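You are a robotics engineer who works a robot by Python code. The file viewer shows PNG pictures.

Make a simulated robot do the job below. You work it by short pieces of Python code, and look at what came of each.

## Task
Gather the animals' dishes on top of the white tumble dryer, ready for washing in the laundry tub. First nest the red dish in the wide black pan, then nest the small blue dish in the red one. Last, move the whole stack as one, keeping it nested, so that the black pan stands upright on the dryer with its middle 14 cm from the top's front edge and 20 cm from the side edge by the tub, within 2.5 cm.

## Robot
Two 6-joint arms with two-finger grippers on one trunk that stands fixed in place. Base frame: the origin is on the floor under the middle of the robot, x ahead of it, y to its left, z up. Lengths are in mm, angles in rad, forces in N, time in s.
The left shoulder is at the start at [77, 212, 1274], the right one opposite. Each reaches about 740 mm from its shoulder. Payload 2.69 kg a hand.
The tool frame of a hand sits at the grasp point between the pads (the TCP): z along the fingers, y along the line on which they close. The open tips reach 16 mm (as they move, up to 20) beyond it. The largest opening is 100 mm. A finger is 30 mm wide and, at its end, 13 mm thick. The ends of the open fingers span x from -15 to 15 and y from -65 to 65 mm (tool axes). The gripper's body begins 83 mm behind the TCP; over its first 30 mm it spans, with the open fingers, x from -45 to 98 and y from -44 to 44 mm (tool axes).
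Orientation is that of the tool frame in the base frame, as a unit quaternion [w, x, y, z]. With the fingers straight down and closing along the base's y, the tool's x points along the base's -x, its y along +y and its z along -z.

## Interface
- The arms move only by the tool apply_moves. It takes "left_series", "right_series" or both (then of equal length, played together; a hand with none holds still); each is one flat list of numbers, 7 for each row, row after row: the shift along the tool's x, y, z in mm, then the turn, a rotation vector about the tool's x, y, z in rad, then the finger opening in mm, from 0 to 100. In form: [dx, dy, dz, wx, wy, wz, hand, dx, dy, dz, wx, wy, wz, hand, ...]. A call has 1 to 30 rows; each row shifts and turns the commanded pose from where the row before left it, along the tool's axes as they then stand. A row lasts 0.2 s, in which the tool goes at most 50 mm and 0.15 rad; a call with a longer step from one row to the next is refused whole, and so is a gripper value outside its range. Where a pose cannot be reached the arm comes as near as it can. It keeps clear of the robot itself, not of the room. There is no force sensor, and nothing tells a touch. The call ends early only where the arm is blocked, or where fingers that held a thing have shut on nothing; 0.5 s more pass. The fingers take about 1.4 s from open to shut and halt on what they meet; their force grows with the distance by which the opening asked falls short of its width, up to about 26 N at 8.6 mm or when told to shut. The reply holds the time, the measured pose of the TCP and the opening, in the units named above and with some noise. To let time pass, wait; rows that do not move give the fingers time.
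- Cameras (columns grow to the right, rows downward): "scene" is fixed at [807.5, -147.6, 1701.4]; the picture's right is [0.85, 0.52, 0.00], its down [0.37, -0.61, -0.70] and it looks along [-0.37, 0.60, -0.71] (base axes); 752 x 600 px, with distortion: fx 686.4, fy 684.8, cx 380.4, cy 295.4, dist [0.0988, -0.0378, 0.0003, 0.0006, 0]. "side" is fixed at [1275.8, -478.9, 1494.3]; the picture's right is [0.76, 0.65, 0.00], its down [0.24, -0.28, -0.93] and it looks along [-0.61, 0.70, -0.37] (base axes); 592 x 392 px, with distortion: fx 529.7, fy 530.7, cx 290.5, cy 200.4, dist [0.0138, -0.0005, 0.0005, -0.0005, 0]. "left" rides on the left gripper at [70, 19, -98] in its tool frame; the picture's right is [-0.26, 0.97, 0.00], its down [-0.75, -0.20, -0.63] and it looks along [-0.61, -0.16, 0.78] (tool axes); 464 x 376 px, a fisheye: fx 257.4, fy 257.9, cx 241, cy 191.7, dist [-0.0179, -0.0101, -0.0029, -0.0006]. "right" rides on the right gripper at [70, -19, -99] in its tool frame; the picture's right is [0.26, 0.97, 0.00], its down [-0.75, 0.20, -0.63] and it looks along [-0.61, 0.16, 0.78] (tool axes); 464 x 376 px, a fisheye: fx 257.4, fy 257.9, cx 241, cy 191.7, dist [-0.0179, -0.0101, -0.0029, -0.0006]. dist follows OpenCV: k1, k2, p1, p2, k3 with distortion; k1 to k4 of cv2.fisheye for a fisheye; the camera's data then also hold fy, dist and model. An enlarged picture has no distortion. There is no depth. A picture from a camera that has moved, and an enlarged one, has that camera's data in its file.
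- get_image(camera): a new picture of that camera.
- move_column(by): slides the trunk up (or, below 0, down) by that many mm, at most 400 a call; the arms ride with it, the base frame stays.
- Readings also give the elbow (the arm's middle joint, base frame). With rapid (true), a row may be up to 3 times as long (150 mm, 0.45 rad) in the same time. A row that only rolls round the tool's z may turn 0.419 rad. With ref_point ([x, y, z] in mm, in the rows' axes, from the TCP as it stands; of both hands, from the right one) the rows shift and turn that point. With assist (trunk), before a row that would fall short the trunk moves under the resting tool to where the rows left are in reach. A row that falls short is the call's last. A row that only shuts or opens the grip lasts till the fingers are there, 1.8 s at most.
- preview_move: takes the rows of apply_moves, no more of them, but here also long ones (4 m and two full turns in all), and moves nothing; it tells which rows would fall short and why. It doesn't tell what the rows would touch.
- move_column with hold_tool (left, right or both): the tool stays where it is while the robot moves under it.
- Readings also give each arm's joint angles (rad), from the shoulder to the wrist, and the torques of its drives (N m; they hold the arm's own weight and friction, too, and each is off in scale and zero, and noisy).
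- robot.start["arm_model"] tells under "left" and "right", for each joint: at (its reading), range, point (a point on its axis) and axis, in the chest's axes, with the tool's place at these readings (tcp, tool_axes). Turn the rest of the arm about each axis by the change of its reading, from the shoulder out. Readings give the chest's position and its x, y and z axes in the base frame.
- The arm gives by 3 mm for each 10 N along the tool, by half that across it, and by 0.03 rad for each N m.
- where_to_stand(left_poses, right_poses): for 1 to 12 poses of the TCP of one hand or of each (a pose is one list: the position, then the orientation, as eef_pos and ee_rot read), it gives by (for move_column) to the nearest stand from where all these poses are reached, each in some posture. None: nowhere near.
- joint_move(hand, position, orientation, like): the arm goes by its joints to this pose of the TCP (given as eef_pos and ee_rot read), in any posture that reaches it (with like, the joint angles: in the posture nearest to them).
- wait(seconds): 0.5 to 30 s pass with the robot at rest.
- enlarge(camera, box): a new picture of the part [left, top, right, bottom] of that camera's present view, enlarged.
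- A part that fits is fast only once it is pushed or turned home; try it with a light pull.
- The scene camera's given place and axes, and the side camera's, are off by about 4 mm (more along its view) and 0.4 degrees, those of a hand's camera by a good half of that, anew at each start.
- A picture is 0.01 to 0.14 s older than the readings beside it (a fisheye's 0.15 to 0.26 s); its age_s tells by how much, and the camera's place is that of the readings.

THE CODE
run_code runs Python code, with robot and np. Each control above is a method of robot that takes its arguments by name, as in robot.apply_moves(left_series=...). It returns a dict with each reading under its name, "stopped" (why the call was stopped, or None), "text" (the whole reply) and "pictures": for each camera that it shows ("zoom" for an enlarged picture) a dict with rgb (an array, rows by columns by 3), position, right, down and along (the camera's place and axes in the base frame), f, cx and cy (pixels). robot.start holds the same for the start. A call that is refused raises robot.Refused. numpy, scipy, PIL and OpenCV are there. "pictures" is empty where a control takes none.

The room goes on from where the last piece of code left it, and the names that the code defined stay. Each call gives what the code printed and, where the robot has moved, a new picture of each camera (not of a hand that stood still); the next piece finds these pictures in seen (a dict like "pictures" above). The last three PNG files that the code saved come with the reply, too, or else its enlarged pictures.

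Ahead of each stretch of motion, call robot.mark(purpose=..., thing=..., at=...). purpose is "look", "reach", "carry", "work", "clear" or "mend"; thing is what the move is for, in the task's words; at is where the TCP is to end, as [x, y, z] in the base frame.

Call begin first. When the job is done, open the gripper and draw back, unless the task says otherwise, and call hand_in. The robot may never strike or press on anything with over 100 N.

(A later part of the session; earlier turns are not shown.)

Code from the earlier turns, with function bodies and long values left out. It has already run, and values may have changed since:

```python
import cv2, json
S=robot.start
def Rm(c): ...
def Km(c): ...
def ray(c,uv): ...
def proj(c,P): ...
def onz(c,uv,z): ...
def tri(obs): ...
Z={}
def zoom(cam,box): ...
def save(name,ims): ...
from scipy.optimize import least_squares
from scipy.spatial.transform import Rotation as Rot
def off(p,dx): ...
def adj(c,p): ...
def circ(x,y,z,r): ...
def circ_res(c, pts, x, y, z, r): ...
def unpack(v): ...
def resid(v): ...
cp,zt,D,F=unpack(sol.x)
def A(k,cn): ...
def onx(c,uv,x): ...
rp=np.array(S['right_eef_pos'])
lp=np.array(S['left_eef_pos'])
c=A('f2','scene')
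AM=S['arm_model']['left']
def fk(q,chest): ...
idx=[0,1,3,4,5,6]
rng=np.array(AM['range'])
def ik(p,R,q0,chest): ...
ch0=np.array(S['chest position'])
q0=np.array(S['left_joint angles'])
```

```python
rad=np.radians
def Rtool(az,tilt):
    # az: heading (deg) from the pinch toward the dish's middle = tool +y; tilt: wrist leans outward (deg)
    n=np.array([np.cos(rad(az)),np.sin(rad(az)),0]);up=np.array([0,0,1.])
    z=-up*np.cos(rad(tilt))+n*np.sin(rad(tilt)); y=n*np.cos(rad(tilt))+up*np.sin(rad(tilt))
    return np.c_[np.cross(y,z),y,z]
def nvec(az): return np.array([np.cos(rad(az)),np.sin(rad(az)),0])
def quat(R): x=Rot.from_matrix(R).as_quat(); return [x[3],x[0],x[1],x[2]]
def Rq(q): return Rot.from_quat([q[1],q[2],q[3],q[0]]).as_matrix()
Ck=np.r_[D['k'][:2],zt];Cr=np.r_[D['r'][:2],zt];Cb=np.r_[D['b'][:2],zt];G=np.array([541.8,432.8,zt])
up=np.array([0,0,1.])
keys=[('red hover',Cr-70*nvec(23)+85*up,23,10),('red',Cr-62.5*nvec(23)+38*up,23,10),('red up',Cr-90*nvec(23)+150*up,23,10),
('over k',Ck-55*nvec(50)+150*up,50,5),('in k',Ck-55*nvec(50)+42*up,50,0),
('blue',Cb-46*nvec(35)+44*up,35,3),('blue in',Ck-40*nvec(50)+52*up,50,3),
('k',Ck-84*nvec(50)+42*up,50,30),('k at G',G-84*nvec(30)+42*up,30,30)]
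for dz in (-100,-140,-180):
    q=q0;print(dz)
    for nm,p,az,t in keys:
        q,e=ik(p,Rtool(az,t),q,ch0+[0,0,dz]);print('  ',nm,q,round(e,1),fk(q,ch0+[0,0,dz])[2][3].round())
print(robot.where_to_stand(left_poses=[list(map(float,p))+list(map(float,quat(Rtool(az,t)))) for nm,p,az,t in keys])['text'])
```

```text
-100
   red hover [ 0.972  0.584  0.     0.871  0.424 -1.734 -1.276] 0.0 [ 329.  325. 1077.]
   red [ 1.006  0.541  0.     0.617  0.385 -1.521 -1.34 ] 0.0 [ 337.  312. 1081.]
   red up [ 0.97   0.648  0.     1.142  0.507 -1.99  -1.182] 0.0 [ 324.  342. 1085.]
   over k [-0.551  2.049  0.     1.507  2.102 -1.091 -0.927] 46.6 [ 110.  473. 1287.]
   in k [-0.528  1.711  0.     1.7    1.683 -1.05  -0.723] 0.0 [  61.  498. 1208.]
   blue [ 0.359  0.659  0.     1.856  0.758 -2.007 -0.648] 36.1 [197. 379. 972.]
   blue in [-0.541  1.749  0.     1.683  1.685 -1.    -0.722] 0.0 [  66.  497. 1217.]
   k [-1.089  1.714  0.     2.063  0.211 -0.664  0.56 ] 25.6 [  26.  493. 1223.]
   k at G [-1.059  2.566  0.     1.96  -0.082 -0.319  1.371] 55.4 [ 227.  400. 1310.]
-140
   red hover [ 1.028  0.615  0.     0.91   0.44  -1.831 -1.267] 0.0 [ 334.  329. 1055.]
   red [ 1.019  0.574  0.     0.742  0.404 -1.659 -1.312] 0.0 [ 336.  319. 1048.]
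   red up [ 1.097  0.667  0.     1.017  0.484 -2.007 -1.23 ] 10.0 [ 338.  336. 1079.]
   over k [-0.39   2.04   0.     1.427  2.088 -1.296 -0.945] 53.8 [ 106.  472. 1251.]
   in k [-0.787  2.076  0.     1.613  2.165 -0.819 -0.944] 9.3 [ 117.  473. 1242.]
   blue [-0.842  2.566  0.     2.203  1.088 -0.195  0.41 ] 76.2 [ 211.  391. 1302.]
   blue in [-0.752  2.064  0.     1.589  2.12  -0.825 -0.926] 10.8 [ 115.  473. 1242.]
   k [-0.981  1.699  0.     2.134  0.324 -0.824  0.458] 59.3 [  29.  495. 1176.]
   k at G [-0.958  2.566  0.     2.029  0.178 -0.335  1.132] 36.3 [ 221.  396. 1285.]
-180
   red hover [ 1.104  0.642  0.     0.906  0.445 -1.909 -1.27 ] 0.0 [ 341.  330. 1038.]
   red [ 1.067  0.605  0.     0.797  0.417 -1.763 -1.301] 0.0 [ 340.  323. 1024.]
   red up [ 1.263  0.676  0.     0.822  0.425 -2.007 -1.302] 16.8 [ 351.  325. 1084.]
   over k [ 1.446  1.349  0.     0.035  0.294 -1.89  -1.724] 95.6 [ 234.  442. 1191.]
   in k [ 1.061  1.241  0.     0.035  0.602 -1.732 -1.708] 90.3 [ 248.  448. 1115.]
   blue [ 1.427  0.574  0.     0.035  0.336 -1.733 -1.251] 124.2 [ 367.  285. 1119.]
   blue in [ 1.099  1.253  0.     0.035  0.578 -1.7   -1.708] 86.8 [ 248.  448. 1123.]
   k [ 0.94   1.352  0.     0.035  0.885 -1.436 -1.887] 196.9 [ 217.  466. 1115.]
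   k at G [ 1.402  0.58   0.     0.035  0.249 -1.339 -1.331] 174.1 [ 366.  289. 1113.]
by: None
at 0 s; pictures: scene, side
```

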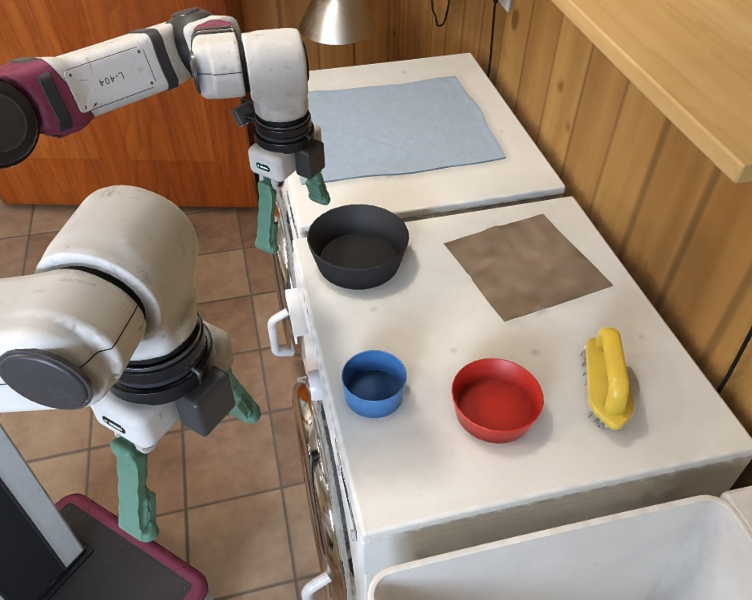

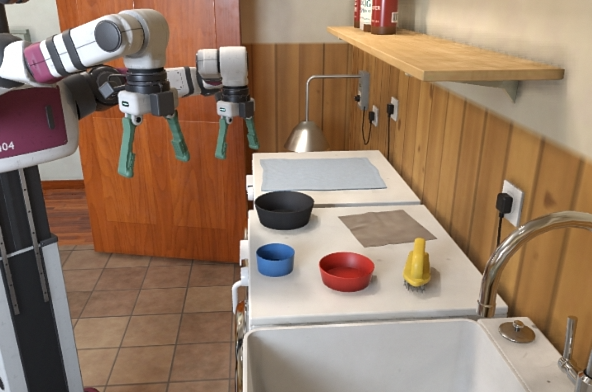

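```python
def margin(q): return float(np.min(np.minimum(q[idx]-rng[idx,0],rng[idx,1]-q[idx])))
def iks(p,R,chest,seeds=None):
    out=[]
    for s in (seeds or [q0,[1,.55,0,.7,.4,-1.6,-1.3],[-.4,1.5,0,1.6,1.4,-1,-.6],[0,.8,0,1.6,.8,-1.5,-.6],[-.8,1.1,0,2,.8,-1,0]]):
        q,e=ik(p,R,s,chest)
        if e<.5 and not any(np.abs(q-o).max()<.02 for o in out): out.append(q)
    return out
keys2=keys+[('red t20',Cr-62.5*nvec(23)+38*up,23,20),('red t30',Cr-62.5*nvec(23)+38*up,23,30),('blue t20',Cb-46*nvec(35)+44*up,35,20),('blue up',Cb-46*nvec(35)+120*up,35,3),('k t13',Ck-84*nvec(50)+42*up,50,13),('k at G t13',G-84*nvec(30)+42*up,30,13)]
for dz in (40,0,-40):
    print(dz)
    for nm,p,az,t in keys2:
        print('  ',nm,[(q.round(2).tolist(),round(margin(q),2)) for q in iks(p,Rtool(az,t),ch0+[0,0,dz])])
```

```text
40
   red hover []
   red []
   red up [([0.8, 0.52, 0.0, 0.95, 0.41, -1.62, -1.25], 0.39)]
   over k [([-0.52, 1.56, 0.0, 1.76, 1.42, -1.03, -0.61], 0.63)]
   in k [([-0.15, 1.03, 0.0, 1.37, 1.07, -1.33, -0.92], 0.68)]
   blue [([0.33, 0.36, 0.0, 1.46, 0.33, -1.75, -0.9], 0.26)]
   blue in [([-0.14, 1.05, 0.0, 1.37, 1.05, -1.3, -0.91], 0.71)]
   k [([-0.54, 0.84, 0.0, 1.79, 0.3, -0.92, -0.44], 0.61)]
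   k at G [([0.15, 0.28, 0.0, 1.57, -0.01, -1.27, -0.98], 0.68)]
   red t20 []
   red t30 [([0.67, 0.39, 0.0, 0.67, 0.21, -0.87, -1.23], 0.63)]
   blue t20 [([0.17, 0.24, 0.0, 1.64, 0.03, -1.53, -0.91], 0.47)]
   blue up [([0.37, 0.45, 0.0, 1.7, 0.46, -2.01, -0.79], 0.0)]
   k t13 [([-0.43, 1.01, 0.0, 1.72, 0.79, -1.1, -0.62], 0.72)]
   k at G t13 [([0.32, 0.38, 0.0, 1.42, 0.26, -1.54, -1.02], 0.46)]
0
   red hover [([0.99, 0.5, 0.0, 0.45, 0.37, -1.34, -1.37], 0.41)]
   red []
   red up [([0.82, 0.56, 0.0, 1.05, 0.44, -1.75, -1.22], 0.26)]
   over k []
   in k [([-0.23, 1.17, 0.0, 1.51, 1.19, -1.33, -0.83], 0.68)]
   blue [([0.35, 0.4, 0.0, 1.6, 0.39, -1.89, -0.85], 0.12)]
   blue in [([-0.22, 1.19, 0.0, 1.51, 1.18, -1.3, -0.82], 0.71)]
   k [([-0.63, 1.0, 0.0, 1.93, 0.36, -0.95, -0.3], 0.52)]
   k at G [([0.16, 0.32, 0.0, 1.71, 0.03, -1.43, -0.97], 0.58)]
   red t20 [([0.8, 0.45, 0.0, 0.62, 0.31, -1.13, -1.3], 0.58)]
   red t30 [([0.61, 0.42, 0.0, 0.93, 0.22, -1.07, -1.2], 0.82)]
   blue t20 [([0.2, 0.27, 0.0, 1.78, 0.07, -1.69, -0.9], 0.32)]
   blue up []
   k t13 [([-0.54, 1.19, 0.0, 1.85, 0.89, -1.05, -0.49], 0.62)]
   k at G t13 [([0.33, 0.42, 0.0, 1.56, 0.31, -1.69, -0.98], 0.32)]
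-40
   red hover [([0.94, 0.53, 0.0, 0.72, 0.39, -1.54, -1.31], 0.46)]
   red []
   red up [([0.87, 0.6, 0.0, 1.11, 0.47, -1.85, -1.2], 0.15)]
   over k []
   in k [([-0.31, 1.34, 0.0, 1.61, 1.34, -1.28, -0.75], 0.73)]
   blue []
   blue in [([-0.31, 1.37, 0.0, 1.61, 1.33, -1.25, -0.75], 0.76)]
   k [([-0.77, 1.24, 0.0, 2.04, 0.4, -0.89, -0.07], 0.38)]
   k at G [([0.19, 0.36, 0.0, 1.84, 0.08, -1.58, -0.96], 0.43)]
   red t20 [([0.76, 0.48, 0.0, 0.86, 0.33, -1.33, -1.26], 0.68)]
   red t30 [([0.6, 0.46, 0.0, 1.1, 0.24, -1.24, -1.18], 0.77)]
   blue t20 [([0.24, 0.32, 0.0, 1.89, 0.12, -1.84, -0.87], 0.16)]
   blue up []
   k t13 [([-0.71, 1.47, 0.0, 1.95, 1.01, -0.87, -0.31], 0.45)]
   k at G t13 [([0.35, 0.48, 0.0, 1.68, 0.37, -1.82, -0.93], 0.18)]
at 0 s; pictures: none, as the robot has not moved
```

```python
from scipy.interpolate import PchipInterpolator
from scipy.spatial.transform import Slerp
last=S
def meas(r=None):
    r=r or last
    return np.array(r['left_eef_pos'],float),Rq(r['left_ee_rot'])
cmd={'p':meas()[0],'R':meas()[1],'g':100.}
def plan(wps,vmax=42,wmax=.135,n=None,ramp=.28):
    # wps: (pos,R,opening); smooth path from the commanded pose
    Ps=np.array([cmd['p']]+[w[0] for w in wps]);Rs=Rot.from_matrix([cmd['R']]+[w[1] for w in wps]);gs=[cmd['g']]+[w[2] for w in wps]
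    seg=np.maximum(np.linalg.norm(np.diff(Ps,axis=0),axis=1)/vmax,(Rs[:-1].inv()*Rs[1:]).magnitude()/wmax)+1e-6
    s=np.r_[0,np.cumsum(seg)]
    fp=PchipInterpolator(s,Ps) ;fr=Slerp(s,Rs)
    n=n or max(2,int(np.ceil(s[-1]/(1-ramp))))
    while True:
        t=np.linspace(0,1,n+1);tt=np.linspace(0,1,1001);v=np.clip(np.minimum(tt,1-tt)/ramp,0,1);u=np.r_[0,np.cumsum(v[1:]+v[:-1])];u=np.clip(np.interp(t,tt,u/u[-1])*s[-1],0,s[-1])
        poses=[(fp(x),fr(x).as_matrix(),float(np.interp(x,s,gs))) for x in u[1:]]
        rows=torows(poses)
        if np.linalg.norm(rows[:,:3],axis=1).max()<49 and np.linalg.norm(rows[:,3:6],axis=1).max()<.148: return poses
        n+=1
def torows(poses):
    p,R=cmd['p'],cmd['R'];rows=[]
    for pp,RR,g in poses:
        rows.append(np.r_[R.T@(pp-p),Rot.from_matrix(R.T@RR).as_rotvec(),g]);p,R=pp,RR
    return np.array(rows)
def check(poses):
    q=np.array(last['left_joint angles']);ch=np.array(last['chest position']);m=9;emax=0;dq=0
    for p,R,g in poses:
        q2,e=ik(p,R,q,ch);dq=max(dq,np.abs(q2-q).max());q=q2;m=min(m,margin(q));emax=max(emax,e)
    pv=robot.preview_move(left_series=[float(x) for x in torows(poses).ravel()])
    print('rows',len(poses),'min joint margin',round(m,2),'ik err',round(emax,1),'max dq',round(dq,2),'| preview:',pv['text'][:400])
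    return emax<1
def go(poses):
    global last
    last=robot.apply_moves(left_series=[float(x) for x in torows(poses).ravel()])
    cmd['p'],cmd['R'],cmd['g']=poses[-1]
    p,R=meas()
    print('stopped',last['stopped'],'t',last['time_s'],'pos',p,'err',p-cmd['p'],'rot err',Rot.from_matrix(cmd['R'].T@R).as_rotvec(),'gap',last['left_finger_gap'],'\n q',last['left_joint angles'],'tau',last['left_joint torques'],'chest',last['chest position'])
    return last
def mark(purpose,thing,at): robot.mark(purpose=purpose,thing=thing,at=[float(x) for x in at])
R1=Rtool(23,22)
pinch=Cr-61.5*nvec(23)+25*up          # point on the wall, 15 mm under the rim
hov=pinch-62*R1[:,2]
print(hov)
ps=plan([(hov-55*R1[:,2]-8*nvec(23),Rtool(30,20),42),(hov,R1,32)])
if check(ps):
    mark('reach','red dish',hov);go(ps)
```

```text
[570.497 424.064 928.974]
rows 14 min joint margin 0.0 ik err 38.7 max dq 0.31 | preview: left hand would fall short: row 3, 4, 5, 6, 7, 8, 9 (row 3: joint 5 at its end (1 is at the shoulder); short by 12.0 mm and 0.052 rad; another posture of the arm reaches the last pose; with assist the robot looks for a place from which the rows are in reach)
at 0 s; pictures: scene, side
```

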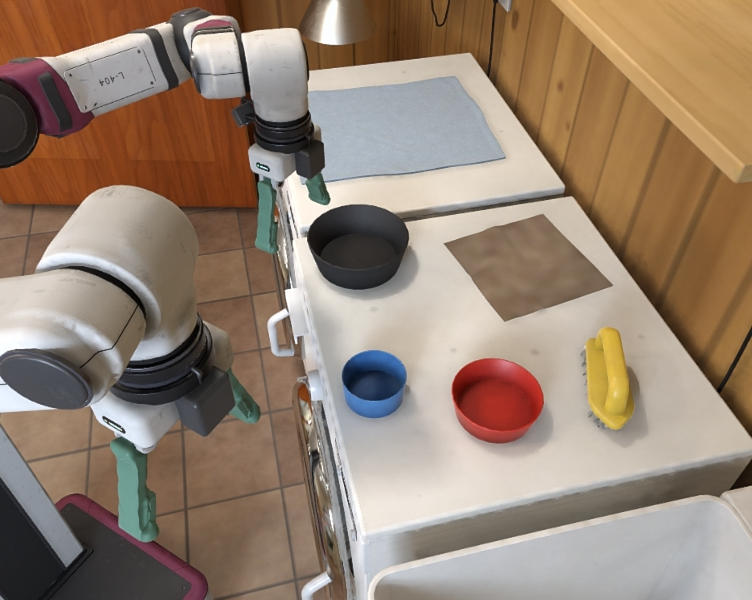

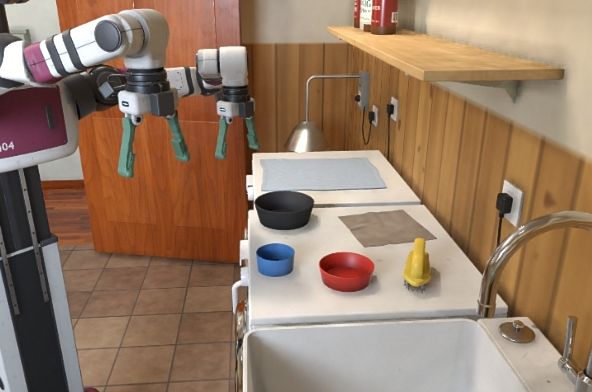

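```python
pre=hov-50*R1[:,2]
qh=iks(pre,R1,ch0)[0];print(qh)
for s in np.linspace(0,1,9):
    p,R,_=fk(q0+(qh-q0)*s,ch0);print(round(s,2),p.round(),R[:,2],np.degrees(np.arctan2(R[1,1],R[0,1])).round())
# straight line with an earlier lean
for lead,ex in [(.35,0),(.3,8),(.4,12),(.5,15)]:
    pm=cmd['p']+(pre-cmd['p'])*lead
    Rmid=Rot.from_rotvec(np.cross(-up,nvec(23))*rad(22+ex)).as_matrix()@Rtool(90-67*lead,0)
    ps=plan([(pm,Rmid,75),(pre,R1,40),(hov,R1,32)]);check(ps)
```

```text
[ 0.575  0.527  0.     1.409  0.357 -1.637 -1.119]
0.0 [ 356.  393. 1138.] [-0.  0. -1.] 90.0
0.12 [ 399.  403. 1131.] [ 0.131 -0.041 -0.991] 82.0
0.25 [ 437.  414. 1121.] [ 0.239 -0.058 -0.969] 75.0
0.38 [ 469.  426. 1106.] [ 0.32  -0.055 -0.946] 68.0
0.5 [ 496.  435. 1086.] [ 0.373 -0.033 -0.927] 62.0
0.62 [ 517.  440. 1062.] [ 0.399  0.001 -0.917] 55.0
0.75 [ 534.  439. 1034.] [ 0.4    0.045 -0.915] 47.0
0.88 [ 545.  431. 1005.] [ 0.38   0.094 -0.92 ] 36.0
1.0 [553. 417. 975.] [ 0.345  0.146 -0.927] 23.0
rows 16 min joint margin 0.02 ik err 0.0 max dq 0.26 | preview: every row is in reach
rows 17 min joint margin 0.1 ik err 0.0 max dq 0.26 | preview: every row is in reach
rows 17 min joint margin 0.1 ik err 0.0 max dq 0.25 | preview: every row is in reach
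rows 18 min joint margin 0.01 ik err 0.0 max dq 0.24 | preview: every row is in reach
at 0 s; pictures: scene, side
```

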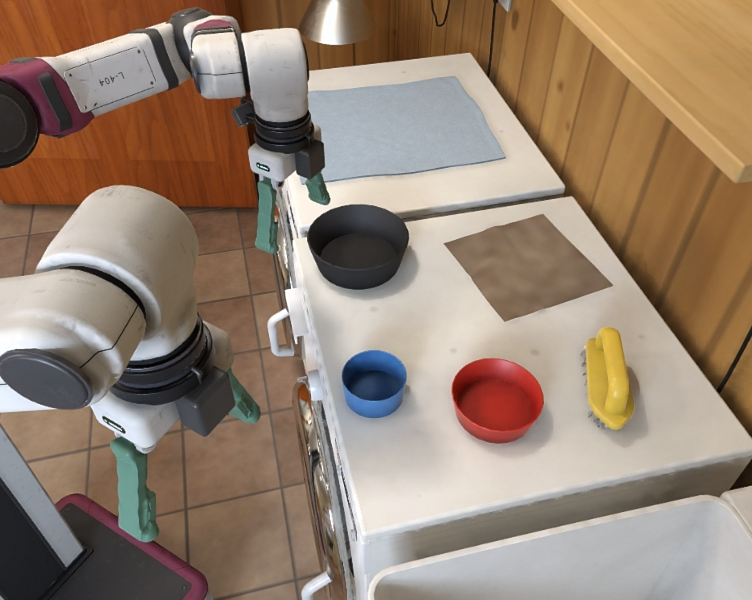

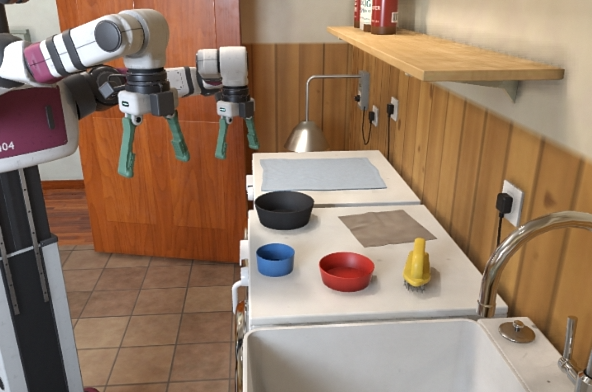

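```python
qh=iks(hov,R1,ch0)[0]
wps=[]
for s in (.2,.4,.6,.8):
    p,R,_=fk(q0+(qh-q0)*s,ch0);wps.append((p,R,100-68*s));print(p.round())
wps.append((hov,R1,32))
ps=plan(wps)
if check(ps):
    mark('reach','red dish',hov);go(ps)
    Z['h1']=zoom('left',[150,60,350,260])
    Z['h1s']=zoom('side',[270,200,410,300])
    save('a.png',[Z['h1']['rgb'],Z['h1s']['rgb']])
```

```text
[ 434.  414. 1126.]
[ 495.  439. 1098.]
[ 536.  456. 1051.]
[560. 452. 990.]
rows 16 min joint margin 0.13 ik err 0.0 max dq 0.23 | preview: every row is in reach
stopped None t 3.6 pos [568.8 422.9 928.1] err [-1.697 -1.164 -0.874] rot err [0.003 0.001 0.001] gap 33.5 
 q [0.611, 0.478, 0.0, 1.157, 0.311, -1.435, -1.187] tau [10.54, 5.77, -0.55, 5.63, -0.76, 0.08, 0.1] chest [0.2, -0.6, 1272.4]
at 4 s; pictures: scene, left, side, a.png
```

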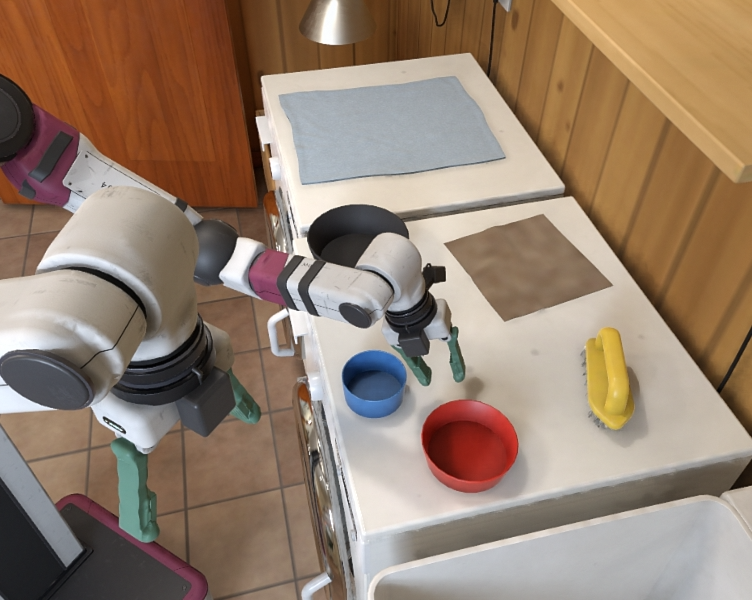

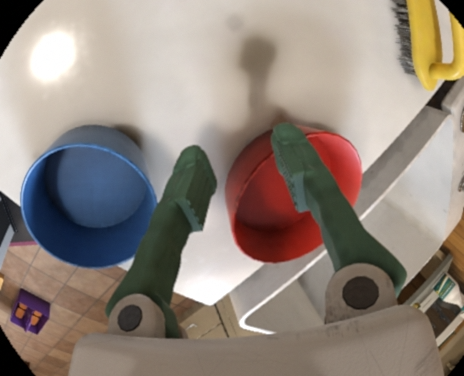

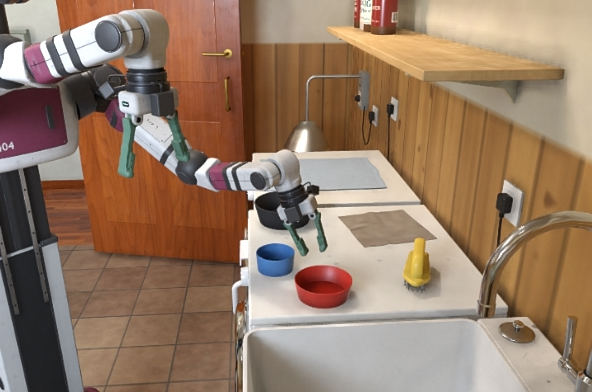

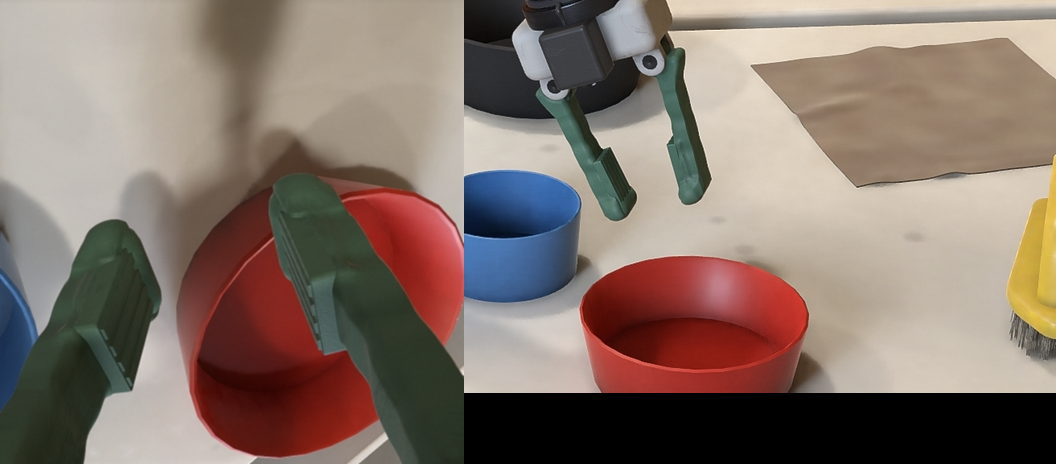

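```python
def seg(c,col):
    h=cv2.cvtColor(np.ascontiguousarray(c['rgb']).astype(np.uint8),cv2.COLOR_RGB2HSV).astype(int)
    H,Sx,V=h[...,0],h[...,1],h[...,2]
    m={'r':((H<7)|(H>170))&(Sx>110),'b':(H>95)&(H<125)&(Sx>70),'k':(V<85)&(Sx<70)}[col]
    m=cv2.morphologyEx(m.astype(np.uint8),cv2.MORPH_OPEN,np.ones((3,3)))
    cs,_=cv2.findContours(m,cv2.RETR_EXTERNAL,cv2.CHAIN_APPROX_NONE)
    return max(cs,key=cv2.contourArea).reshape(-1,2).astype(float)
angs=np.linspace(0,2*np.pi,48,endpoint=False);dirs=np.c_[np.cos(angs),np.sin(angs)]
def fitdish(views,dk,x0,z=None):
    z=zt if z is None else z
    h,rr,rb=D[dk][2:];sup=[(seg(c,dk)@dirs.T).max(0)+.5 for c in views]
    def f(v):
        P=np.r_[circ(v[0],v[1],z+h,rr),circ(v[0],v[1],z,rb)]
        return np.concatenate([((proj(c,P)@dirs.T).max(0)-s)/c['f']*np.linalg.norm(P.mean(0)-c['position']) for c,s in zip(views,sup)])
    s=least_squares(f,x0,loss='soft_l1',f_scale=.5);return s.x,float(np.sqrt(np.mean(s.fun**2)))
Z['sc_r2']=zoom('scene',[400,388,540,500]);Z['sd_r2']=zoom('side',[274,254,373,320]);Z['sd_b2']=zoom('side',[226,227,325,293])
print('old',fitdish([A('sc_r','scene'),A('sd_r','side')],'r',[640,450]))
print('new',fitdish([A('sc_r2','scene')],'r',[640,390]),fitdish([A('sd_r2','side')],'r',[640,390]))
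print('after move',fitdish([adj(seen['scene'],cp['scene'])|{'rgb':np.where((np.arange(752)>400)[None,:,None]&(np.arange(600)>380)[:,None,None],seen['scene']['rgb'],255)}],'r',[640,390]))
print('blue',fitdish([A('sd_b2','side')],'b',[480,390]))
save('a.png',[Z['sc_r2']['rgb'],Z['sd_r2']['rgb']])
Z['f5']=zoom('scene',[370,300,490,396]);save('b.png',[Z['f5']['rgb']])
```

```text
old (array([648.266, 457.346]), 0.4203318687516985)
new (array([647.749, 366.827]), 0.46723872459277216) (array([647.84 , 366.761]), 0.30979186007468246)
after move (array([647.093, 367.419]), 0.5570943434050467)
blue (array([481.152, 388.594]), 0.7209756862593608)
at 4 s; pictures: a.png, b.png
```

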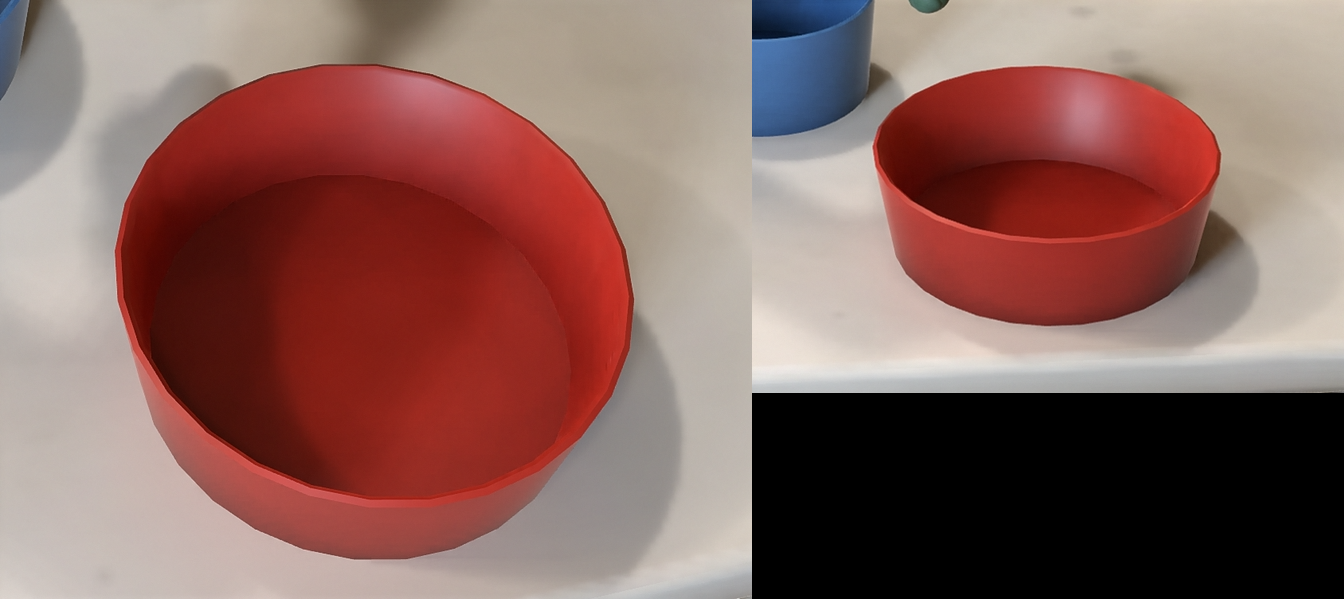

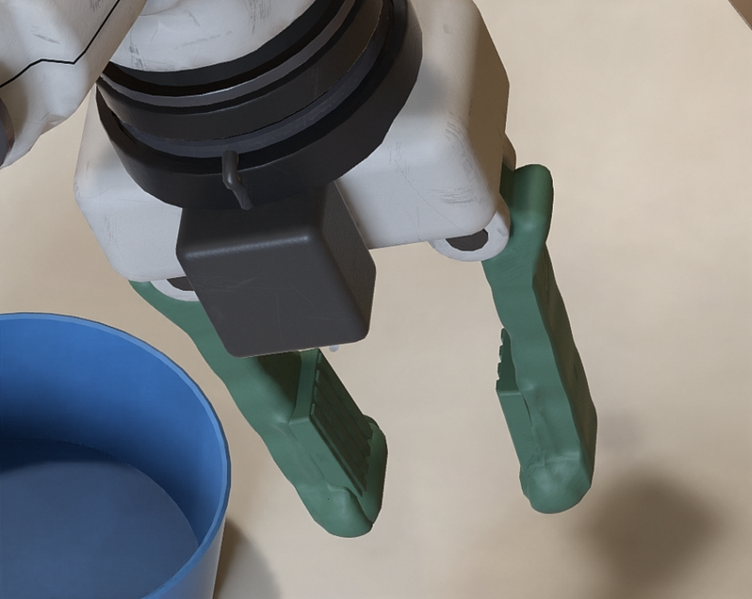

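```python
Cr=np.array([647.8,366.8,zt])
r=robot.enlarge(camera='side',box=[258,200,357,266]);Z['f6']=r['pictures']['zoom'];print(r['text'])
def rect(c,p,R,x,ys=(-60,60),zs=(-90,40),k=6):
    Y,Zz=np.meshgrid(np.arange(ys[0],ys[1],1/k),np.arange(zs[0],zs[1],1/k))
    P=p+x*R[:,0]+Y[...,None]*R[:,1]+Zz[...,None]*R[:,2]
    uv=proj(c,P.reshape(-1,3)).reshape(*Y.shape,2).astype(np.float32)
    im=cv2.remap(np.ascontiguousarray(c['rgb']).astype(np.uint8),uv[...,0],uv[...,1],cv2.INTER_LINEAR)
    for y in range(ys[0],ys[1],10):
        cv2.line(im,((y-ys[0])*k,0),((y-ys[0])*k,im.shape[0]),(255,255,0) if y==0 else (120,120,255),1);cv2.putText(im,str(y),((y-ys[0])*k+2,12),0,.4,(255,0,255))
    for z in range(zs[0],zs[1],10):
        cv2.line(im,(0,(z-zs[0])*k),(im.shape[1],(z-zs[0])*k),(255,255,0) if z==0 else (120,120,255),1);cv2.putText(im,str(z),(2,(z-zs[0])*k-2),0,.4,(255,0,255))
    return im
p,R=meas()
save('a.png',[rect(A('f6','side'),p,R,-11),rect(A('f5','scene'),p,R,-11),rect(adj(seen['left'],cp['left']),p,R,11)])
```

```text
5.96 times; it has an f, cx and cy of its own
at 4 s; pictures: none, as the robot has not moved
```

View /workdir/runs/start0/a.png

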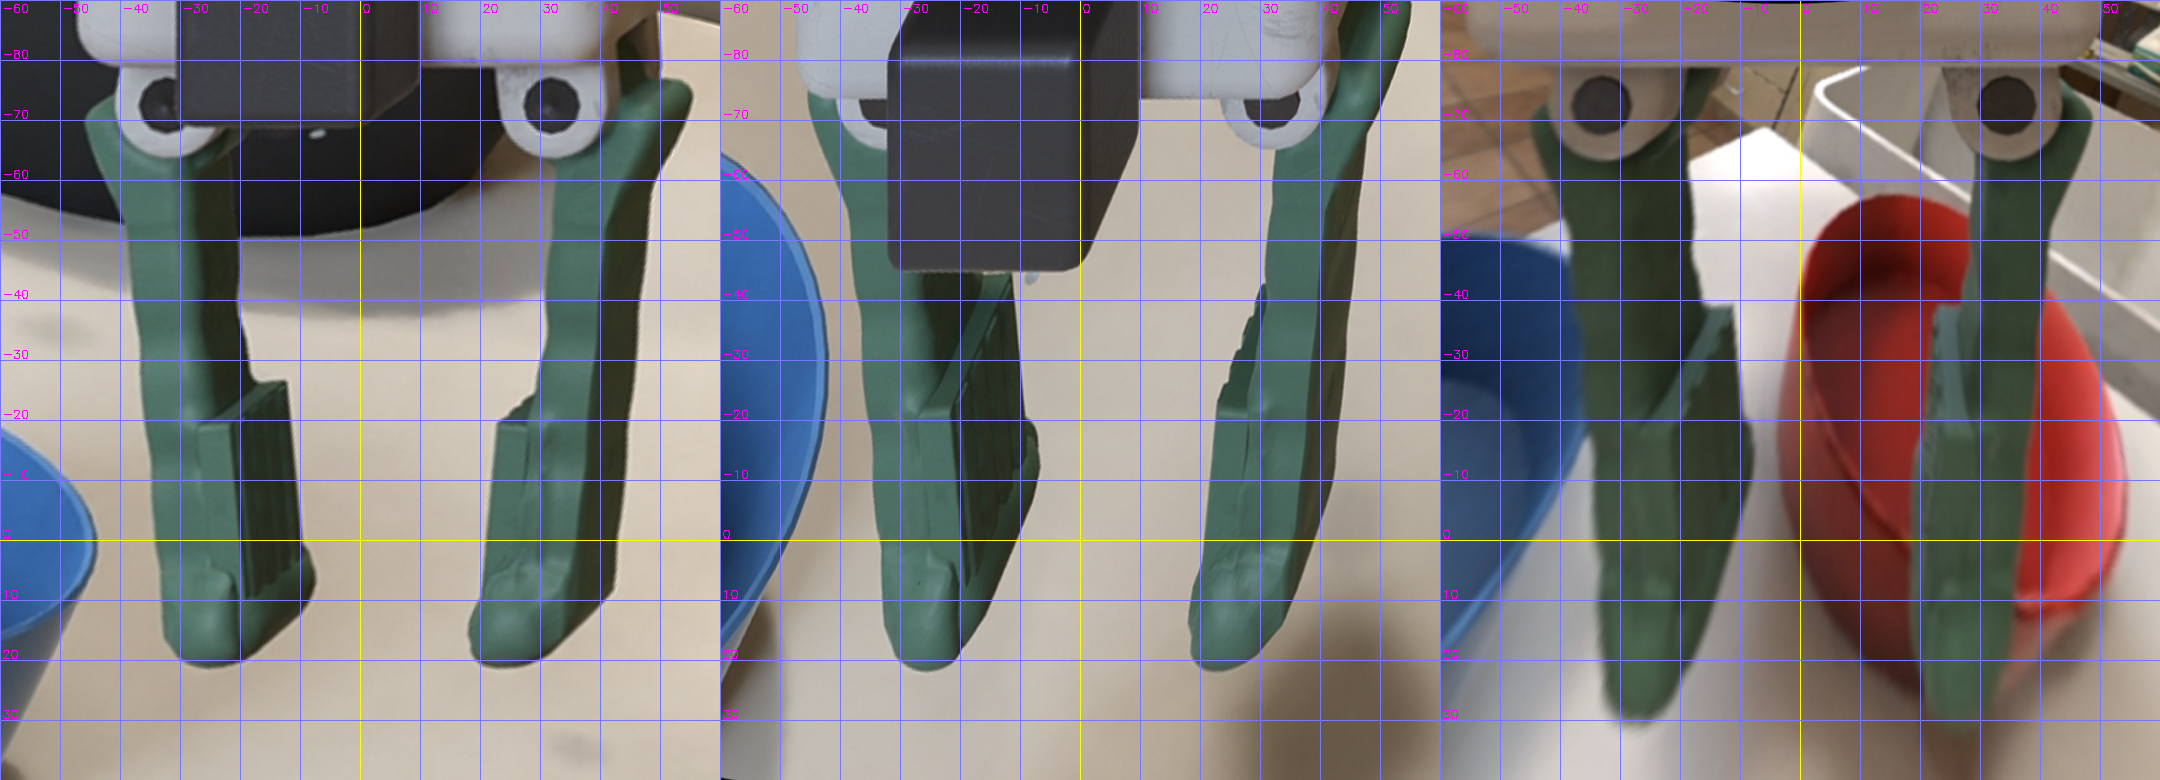

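```python
# take over the small constant offset between my commanded pose and the measured one
cmd['p']=cmd['p']+np.array([-1.3,-.8,-.6])
def tcp(contact,R): return contact-10*R[:,2]
az=16;R1=Rtool(az,25);n=nvec(az)
con=Cr-61.5*n+26*up
wall=up*np.cos(rad(14))-n*np.sin(rad(14))
ps=plan([(tcp(con+42*wall,R1),R1,26),(tcp(con+20*wall,R1),R1,26),(tcp(con,R1),R1,26)],vmax=22)
print(np.array([p[0] for p in ps]).round())
if check(ps):
    mark('reach','red dish',ps[-1][0]);go(ps)
    save('a.png',[zoom('left',[150,60,350,260])['rgb'],zoom('side',[262,245,367,315])['rgb']])
```

```text
[[569. 415. 928.]
 [570. 393. 928.]
 [571. 367. 927.]
 [573. 351. 925.]
 [575. 346. 921.]
 [580. 347. 900.]
 [584. 348. 886.]
 [585. 349. 882.]]
rows 8 min joint margin 0.52 ik err 0.0 max dq 0.11 | preview: every row is in reach
stopped None t 5.6 pos [586.7 349.2 880.8] err [ 2.08   0.517 -0.752] rot err [0.003 0.001 0.001] gap 25.8 
 q [0.595, 0.279, 0.0, 1.089, 0.145, -1.265, -1.236] tau [10.83, 3.91, -0.51, 6.11, -0.81, 0.24, 0.13] chest [-0.2, -0.6, 1272.4]
at 6 s; pictures: scene, left, side, a.png
```

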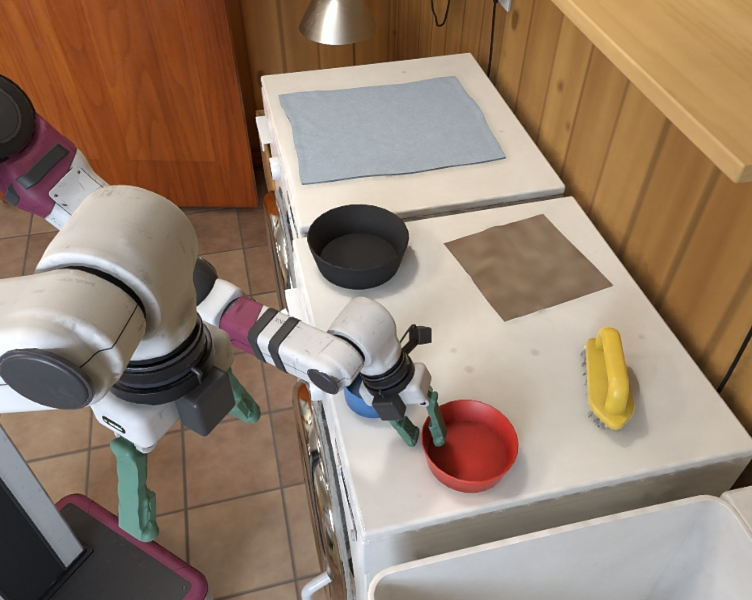

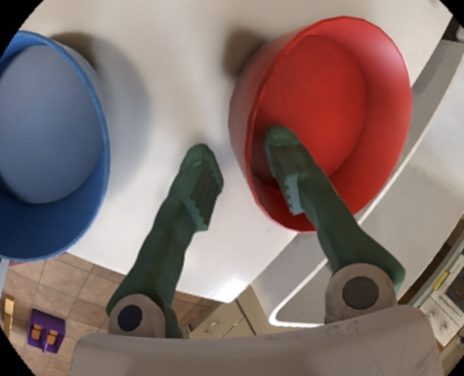

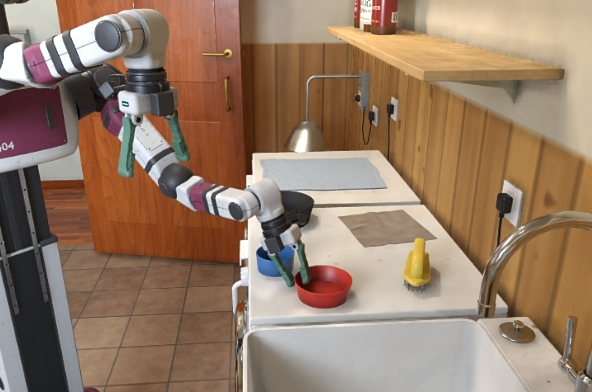

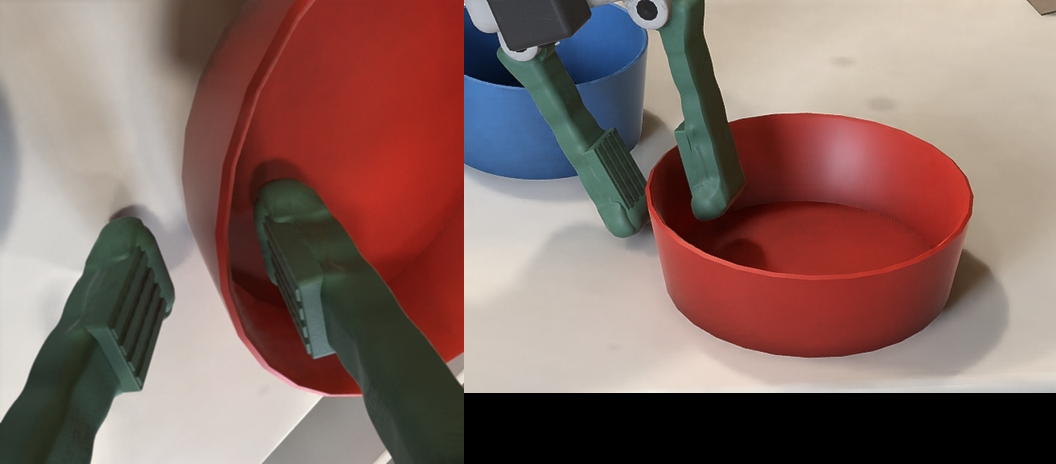

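```python
cmd['p']=cmd['p']+np.array([1.5,.5,-.4])
go([(cmd['p'],cmd['R'],0.)])
p,R=meas();Z['g1']=zoom('side',[262,245,367,315]);Z['g2']=zoom('left',[150,60,350,260])
save('a.png',[Z['g2']['rgb'],Z['g1']['rgb']]);save('b.png',[rect(A('g1','side'),p,R,-11,zs=(-60,40))])
```

```text
stopped None t 6.8 pos [585.6 349.7 879.7] err [-0.52   0.517 -1.452] rot err [0.003 0.001 0.001] gap 5.6 
 q [0.592, 0.279, 0.0, 1.094, 0.145, -1.269, -1.236] tau [11.64, 3.87, -0.56, 5.59, -0.73, 0.24, 0.09] chest [0.1, -0.5, 1272.4]
at 7 s; pictures: scene, left, side, a.png, b.png
```

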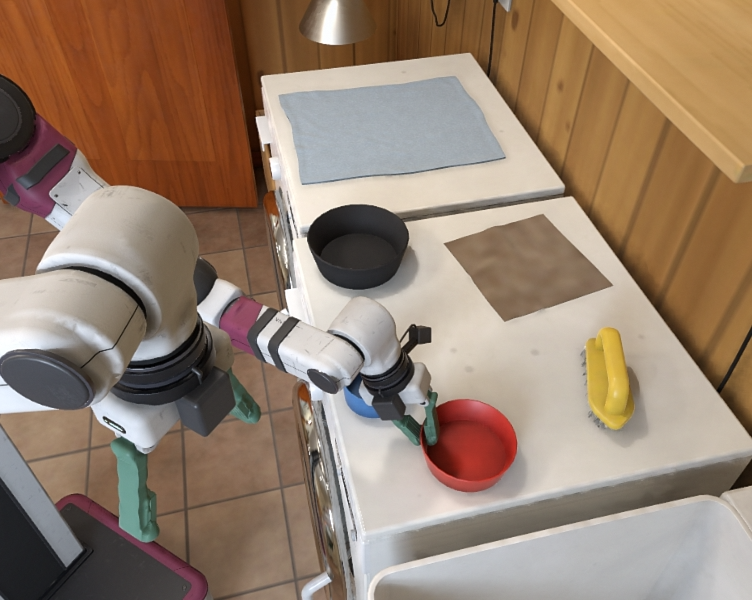

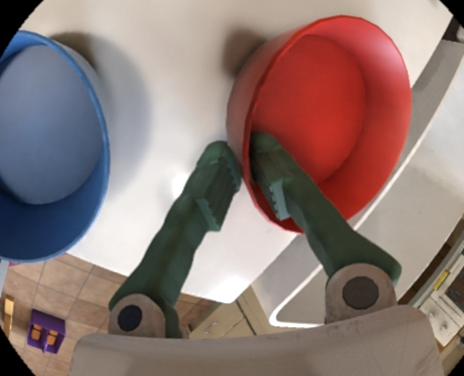

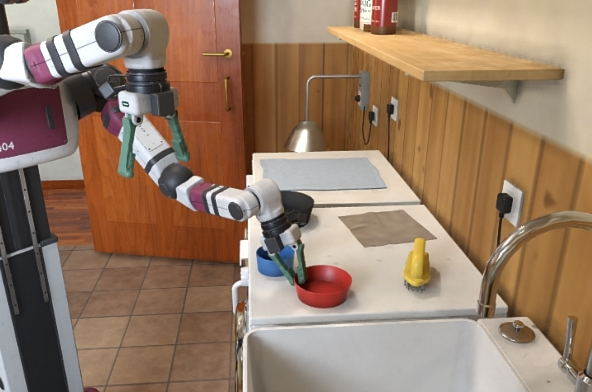

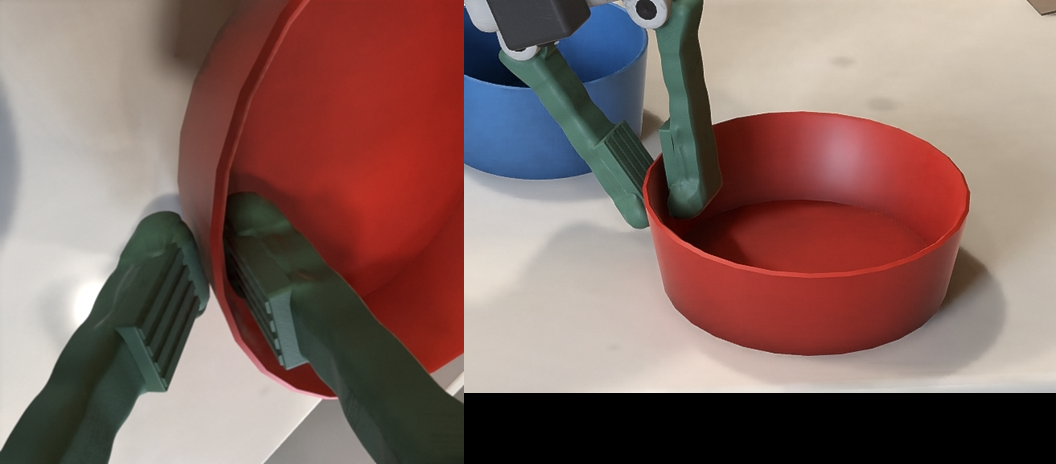

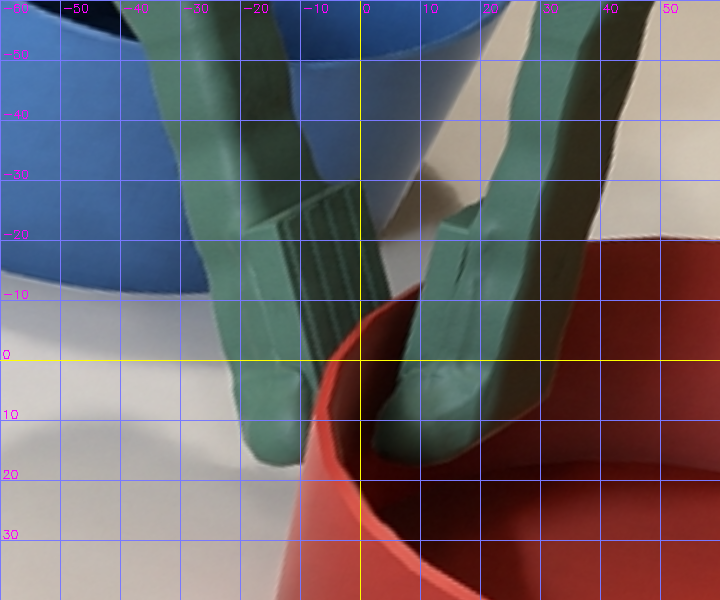

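```python
def held(C,az,tilt,hb,rc=61.5,hc=25):
    R=Rtool(az,tilt);return (tcp(C-rc*nvec(az)+(hb+hc)*up,R),R,0.)
Tk=Ck+6*nvec(45)
ps=plan([(cmd['p']+45*up,cmd['R'],0.),held(Cr+(Tk-Cr)*.15,20,25,82),held(Cr+(Tk-Cr)*.55,32,25,96),held(Cr+(Tk-Cr)*.92,43,25,90),held(Tk,45,25,80)],vmax=34)
print(np.array([p[0] for p in ps]).round())
if check(ps):
    mark('carry','red dish',ps[-1][0]);go(ps)
    Z['o1']=zoom('side',[225,145,351,240]);Z['o2']=zoom('scene',[275,150,445,300])
    save('a.png',[Z['o1']['rgb'],Z['o2']['rgb']])
```

```text
[[586. 349. 885.]
 [586. 349. 896.]
 [586. 349. 913.]
 [585. 350. 930.]
 [569. 361. 948.]
 [538. 382. 962.]
 [512. 400. 967.]
 [485. 420. 971.]
 [457. 440. 974.]
 [429. 460. 976.]
 [401. 480. 977.]
 [374. 500. 976.]
 [346. 520. 975.]
 [319. 540. 974.]
 [297. 557. 972.]
 [279. 571. 970.]
 [267. 580. 965.]
 [260. 585. 962.]
 [258. 587. 961.]]
rows 19 min joint margin 0.02 ik err 3.1 max dq 0.3 | preview: left hand would fall short: row 16 (row 16: the arm can't take that pose from this posture; short by 19.0 mm and 0.017 rad; another posture of the arm reaches the last pose; with assist the robot looks for a place from which the rows are in reach)
at 7 s; pictures: scene, side
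```

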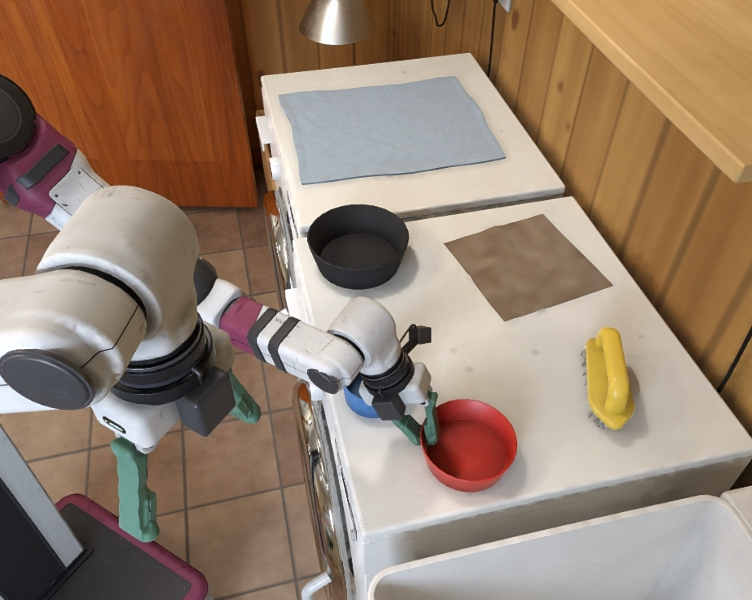

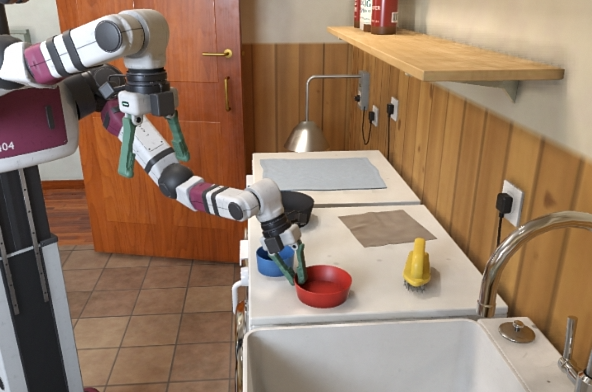

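```python
keys3=[('lifted',held(Cr,16,25,70)),('mid',held(Cr+(Tk-Cr)*.55,32,25,96)),('near',held(Cr+(Tk-Cr)*.92,43,25,90)),('over',held(Tk,45,25,80)),('down',held(Tk,45,-5,4)),('out',held(Tk,45,0,70)),
('blue hover',held(Cb,30,18,45,45,32)),('blue',held(Cb,30,18,0,45,32)),('blue up',held(Cb,30,18,85,45,32)),('blue over',held(Tk,45,18,80,45,32)),
('k hover',held(Ck,45,28,55,81,32)),('k',held(Ck,45,28,0,81,32)),('G',held(G,35,28,0,81,32)),('G up',held(G,35,28,120,81,32))]
for dz in (60,80):
    print(dz)
    for nm,(p,R,g) in keys3:
        print('  ',nm,[(q.round(2).tolist(),round(margin(q),2)) for q in iks(p,R,ch0+[0,0,dz])])
```

```text
60
   lifted [([0.59, 0.29, 0.0, 1.14, 0.15, -1.3, -1.23], 0.69)]
   mid [([-0.03, 0.75, 0.0, 1.88, 0.47, -1.44, -0.82], 0.56)]
   near [([-0.54, 1.16, 0.0, 1.91, 0.64, -0.97, -0.46], 0.6)]
   over [([-0.62, 1.18, 0.0, 1.85, 0.64, -0.86, -0.44], 0.54)]
   down [([-0.01, 0.95, 0.0, 1.12, 1.04, -1.39, -1.17], 0.62)]
   out [([-0.25, 1.19, 0.0, 1.51, 1.21, -1.32, -0.92], 0.69)]
   blue hover [([0.18, 0.3, 0.0, 1.74, 0.13, -1.64, -0.98], 0.36)]
   blue [([0.16, 0.26, 0.0, 1.58, 0.09, -1.47, -1.0], 0.54)]
   blue up [([0.21, 0.35, 0.0, 1.86, 0.18, -1.79, -0.94], 0.21)]
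   blue over [([-0.5, 1.26, 0.0, 1.76, 0.93, -0.95, -0.61], 0.65)]
   k hover [([-0.66, 1.04, 0.0, 1.9, 0.44, -0.85, -0.4], 0.49)]
   k [([-0.53, 0.82, 0.0, 1.7, 0.38, -0.83, -0.6], 0.62)]
   G [([0.19, 0.23, 0.0, 1.45, -0.07, -1.25, -0.89], 0.63)]
   G up [([0.26, 0.35, 0.0, 1.85, 0.05, -1.72, -0.88], 0.29)]
80
   lifted [([0.59, 0.27, 0.0, 1.05, 0.14, -1.22, -1.24], 0.67)]
   mid [([-0.03, 0.69, 0.0, 1.82, 0.42, -1.39, -0.86], 0.61)]
   near [([-0.49, 1.05, 0.0, 1.85, 0.6, -0.99, -0.54], 0.66)]
   over [([-0.56, 1.08, 0.0, 1.8, 0.61, -0.89, -0.52], 0.6)]
   down [([0.05, 0.9, 0.0, 1.0, 0.99, -1.35, -1.24], 0.65)]
   out [([-0.2, 1.12, 0.0, 1.45, 1.15, -1.32, -0.96], 0.68)]
   blue hover [([0.17, 0.28, 0.0, 1.67, 0.11, -1.56, -0.99], 0.44)]
   blue [([0.16, 0.24, 0.0, 1.49, 0.08, -1.38, -1.01], 0.62)]
   blue up [([0.19, 0.32, 0.0, 1.8, 0.16, -1.72, -0.96], 0.29)]
   blue over [([-0.45, 1.16, 0.0, 1.7, 0.88, -0.99, -0.67], 0.71)]
   k hover [([-0.61, 0.95, 0.0, 1.83, 0.42, -0.86, -0.49], 0.54)]
   k [([-0.48, 0.76, 0.0, 1.62, 0.36, -0.79, -0.66], 0.67)]
   G [([0.2, 0.22, 0.0, 1.36, -0.08, -1.16, -0.88], 0.62)]
   G up [([0.24, 0.32, 0.0, 1.79, 0.03, -1.64, -0.89], 0.37)]
at 7 s; pictures: none, as the robot has not moved
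```

```python
end=held(Tk,45,25,80)
mark('carry','red dish',end[0])
c0=np.array(last['chest position'])
last=robot.move_column(by=80)
print(last['text'])
cmd['p']=cmd['p']+up*(last['chest position'][2]-c0[2])
if last['left_finger_gap']>2.5:
    ps=plan([held(Cr+(Tk-Cr)*.2,22,25,92),held(Cr+(Tk-Cr)*.55,32,25,102),held(Cr+(Tk-Cr)*.92,43,25,96),held(Tk,45,25,88)],vmax=34)
    if check(ps):
        mark('carry','red dish',ps[-1][0]);go(ps)
        Z['o1']=zoom('side',[225,145,351,240]);Z['o2']=zoom('scene',[275,150,445,300])
        save('a.png',[Z['o1']['rgb'],Z['o2']['rgb']])
```

```text
time_s: 8.3
left_eef_pos: [585.8, 350.1, 961.9]
left_ee_rot: [0.129, 0.588, 0.78, 0.172]
left_finger_gap: 5.6
left_joint angles: [0.592, 0.279, 0.0, 1.093, 0.145, -1.267, -1.237]
left_joint torques: [11.32, 4.74, -0.55, 6.29, -0.77, 0.24, 0.14]
left_elbow: [266.9, 271.4, 1141.5]
right_eef_pos: [542.8, 24.9, 1310.8]
right_ee_rot: [-0.001, 0.0, 1.0, 0.0]
right_finger_gap: 100.0
right_joint angles: [1.908, 0.054, 0.0, 0.079, -2.749, 1.881, -2.768]
right_joint torques: [13.06, 6.63, 0.34, 3.12, 0.95, 0.23, 0.01]
right_elbow: [342.0, -101.6, 1468.4]
trunk travel left (down, up): [-910.0, 30.0]
chest position: [1.4, 1.0, 1352.7]
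chest axes: [[1.0, 0.0, -0.0005], [0.0, 1.0, -0.0002], [0.0005, 0.0002, 1.0]]
rows 17 min joint margin 0.53 ik err 0.0 max dq 0.12 | preview: every row is in reach
stopped None t 12.1 pos [257.4 586.5 969.9] err [-0.272 -0.583  1.348] rot err [ 0.001 -0.003  0.002] gap 5.6 
 q [-0.588, 1.124, 0.0, 1.826, 0.627, -0.871, -0.489] tau [-0.1, 8.19, -0.56, 2.61, -0.94, 0.0, 0.06] chest [1.1, 1.2, 1352.7]
at 12 s; pictures: scene, right, left, side, a.png
```

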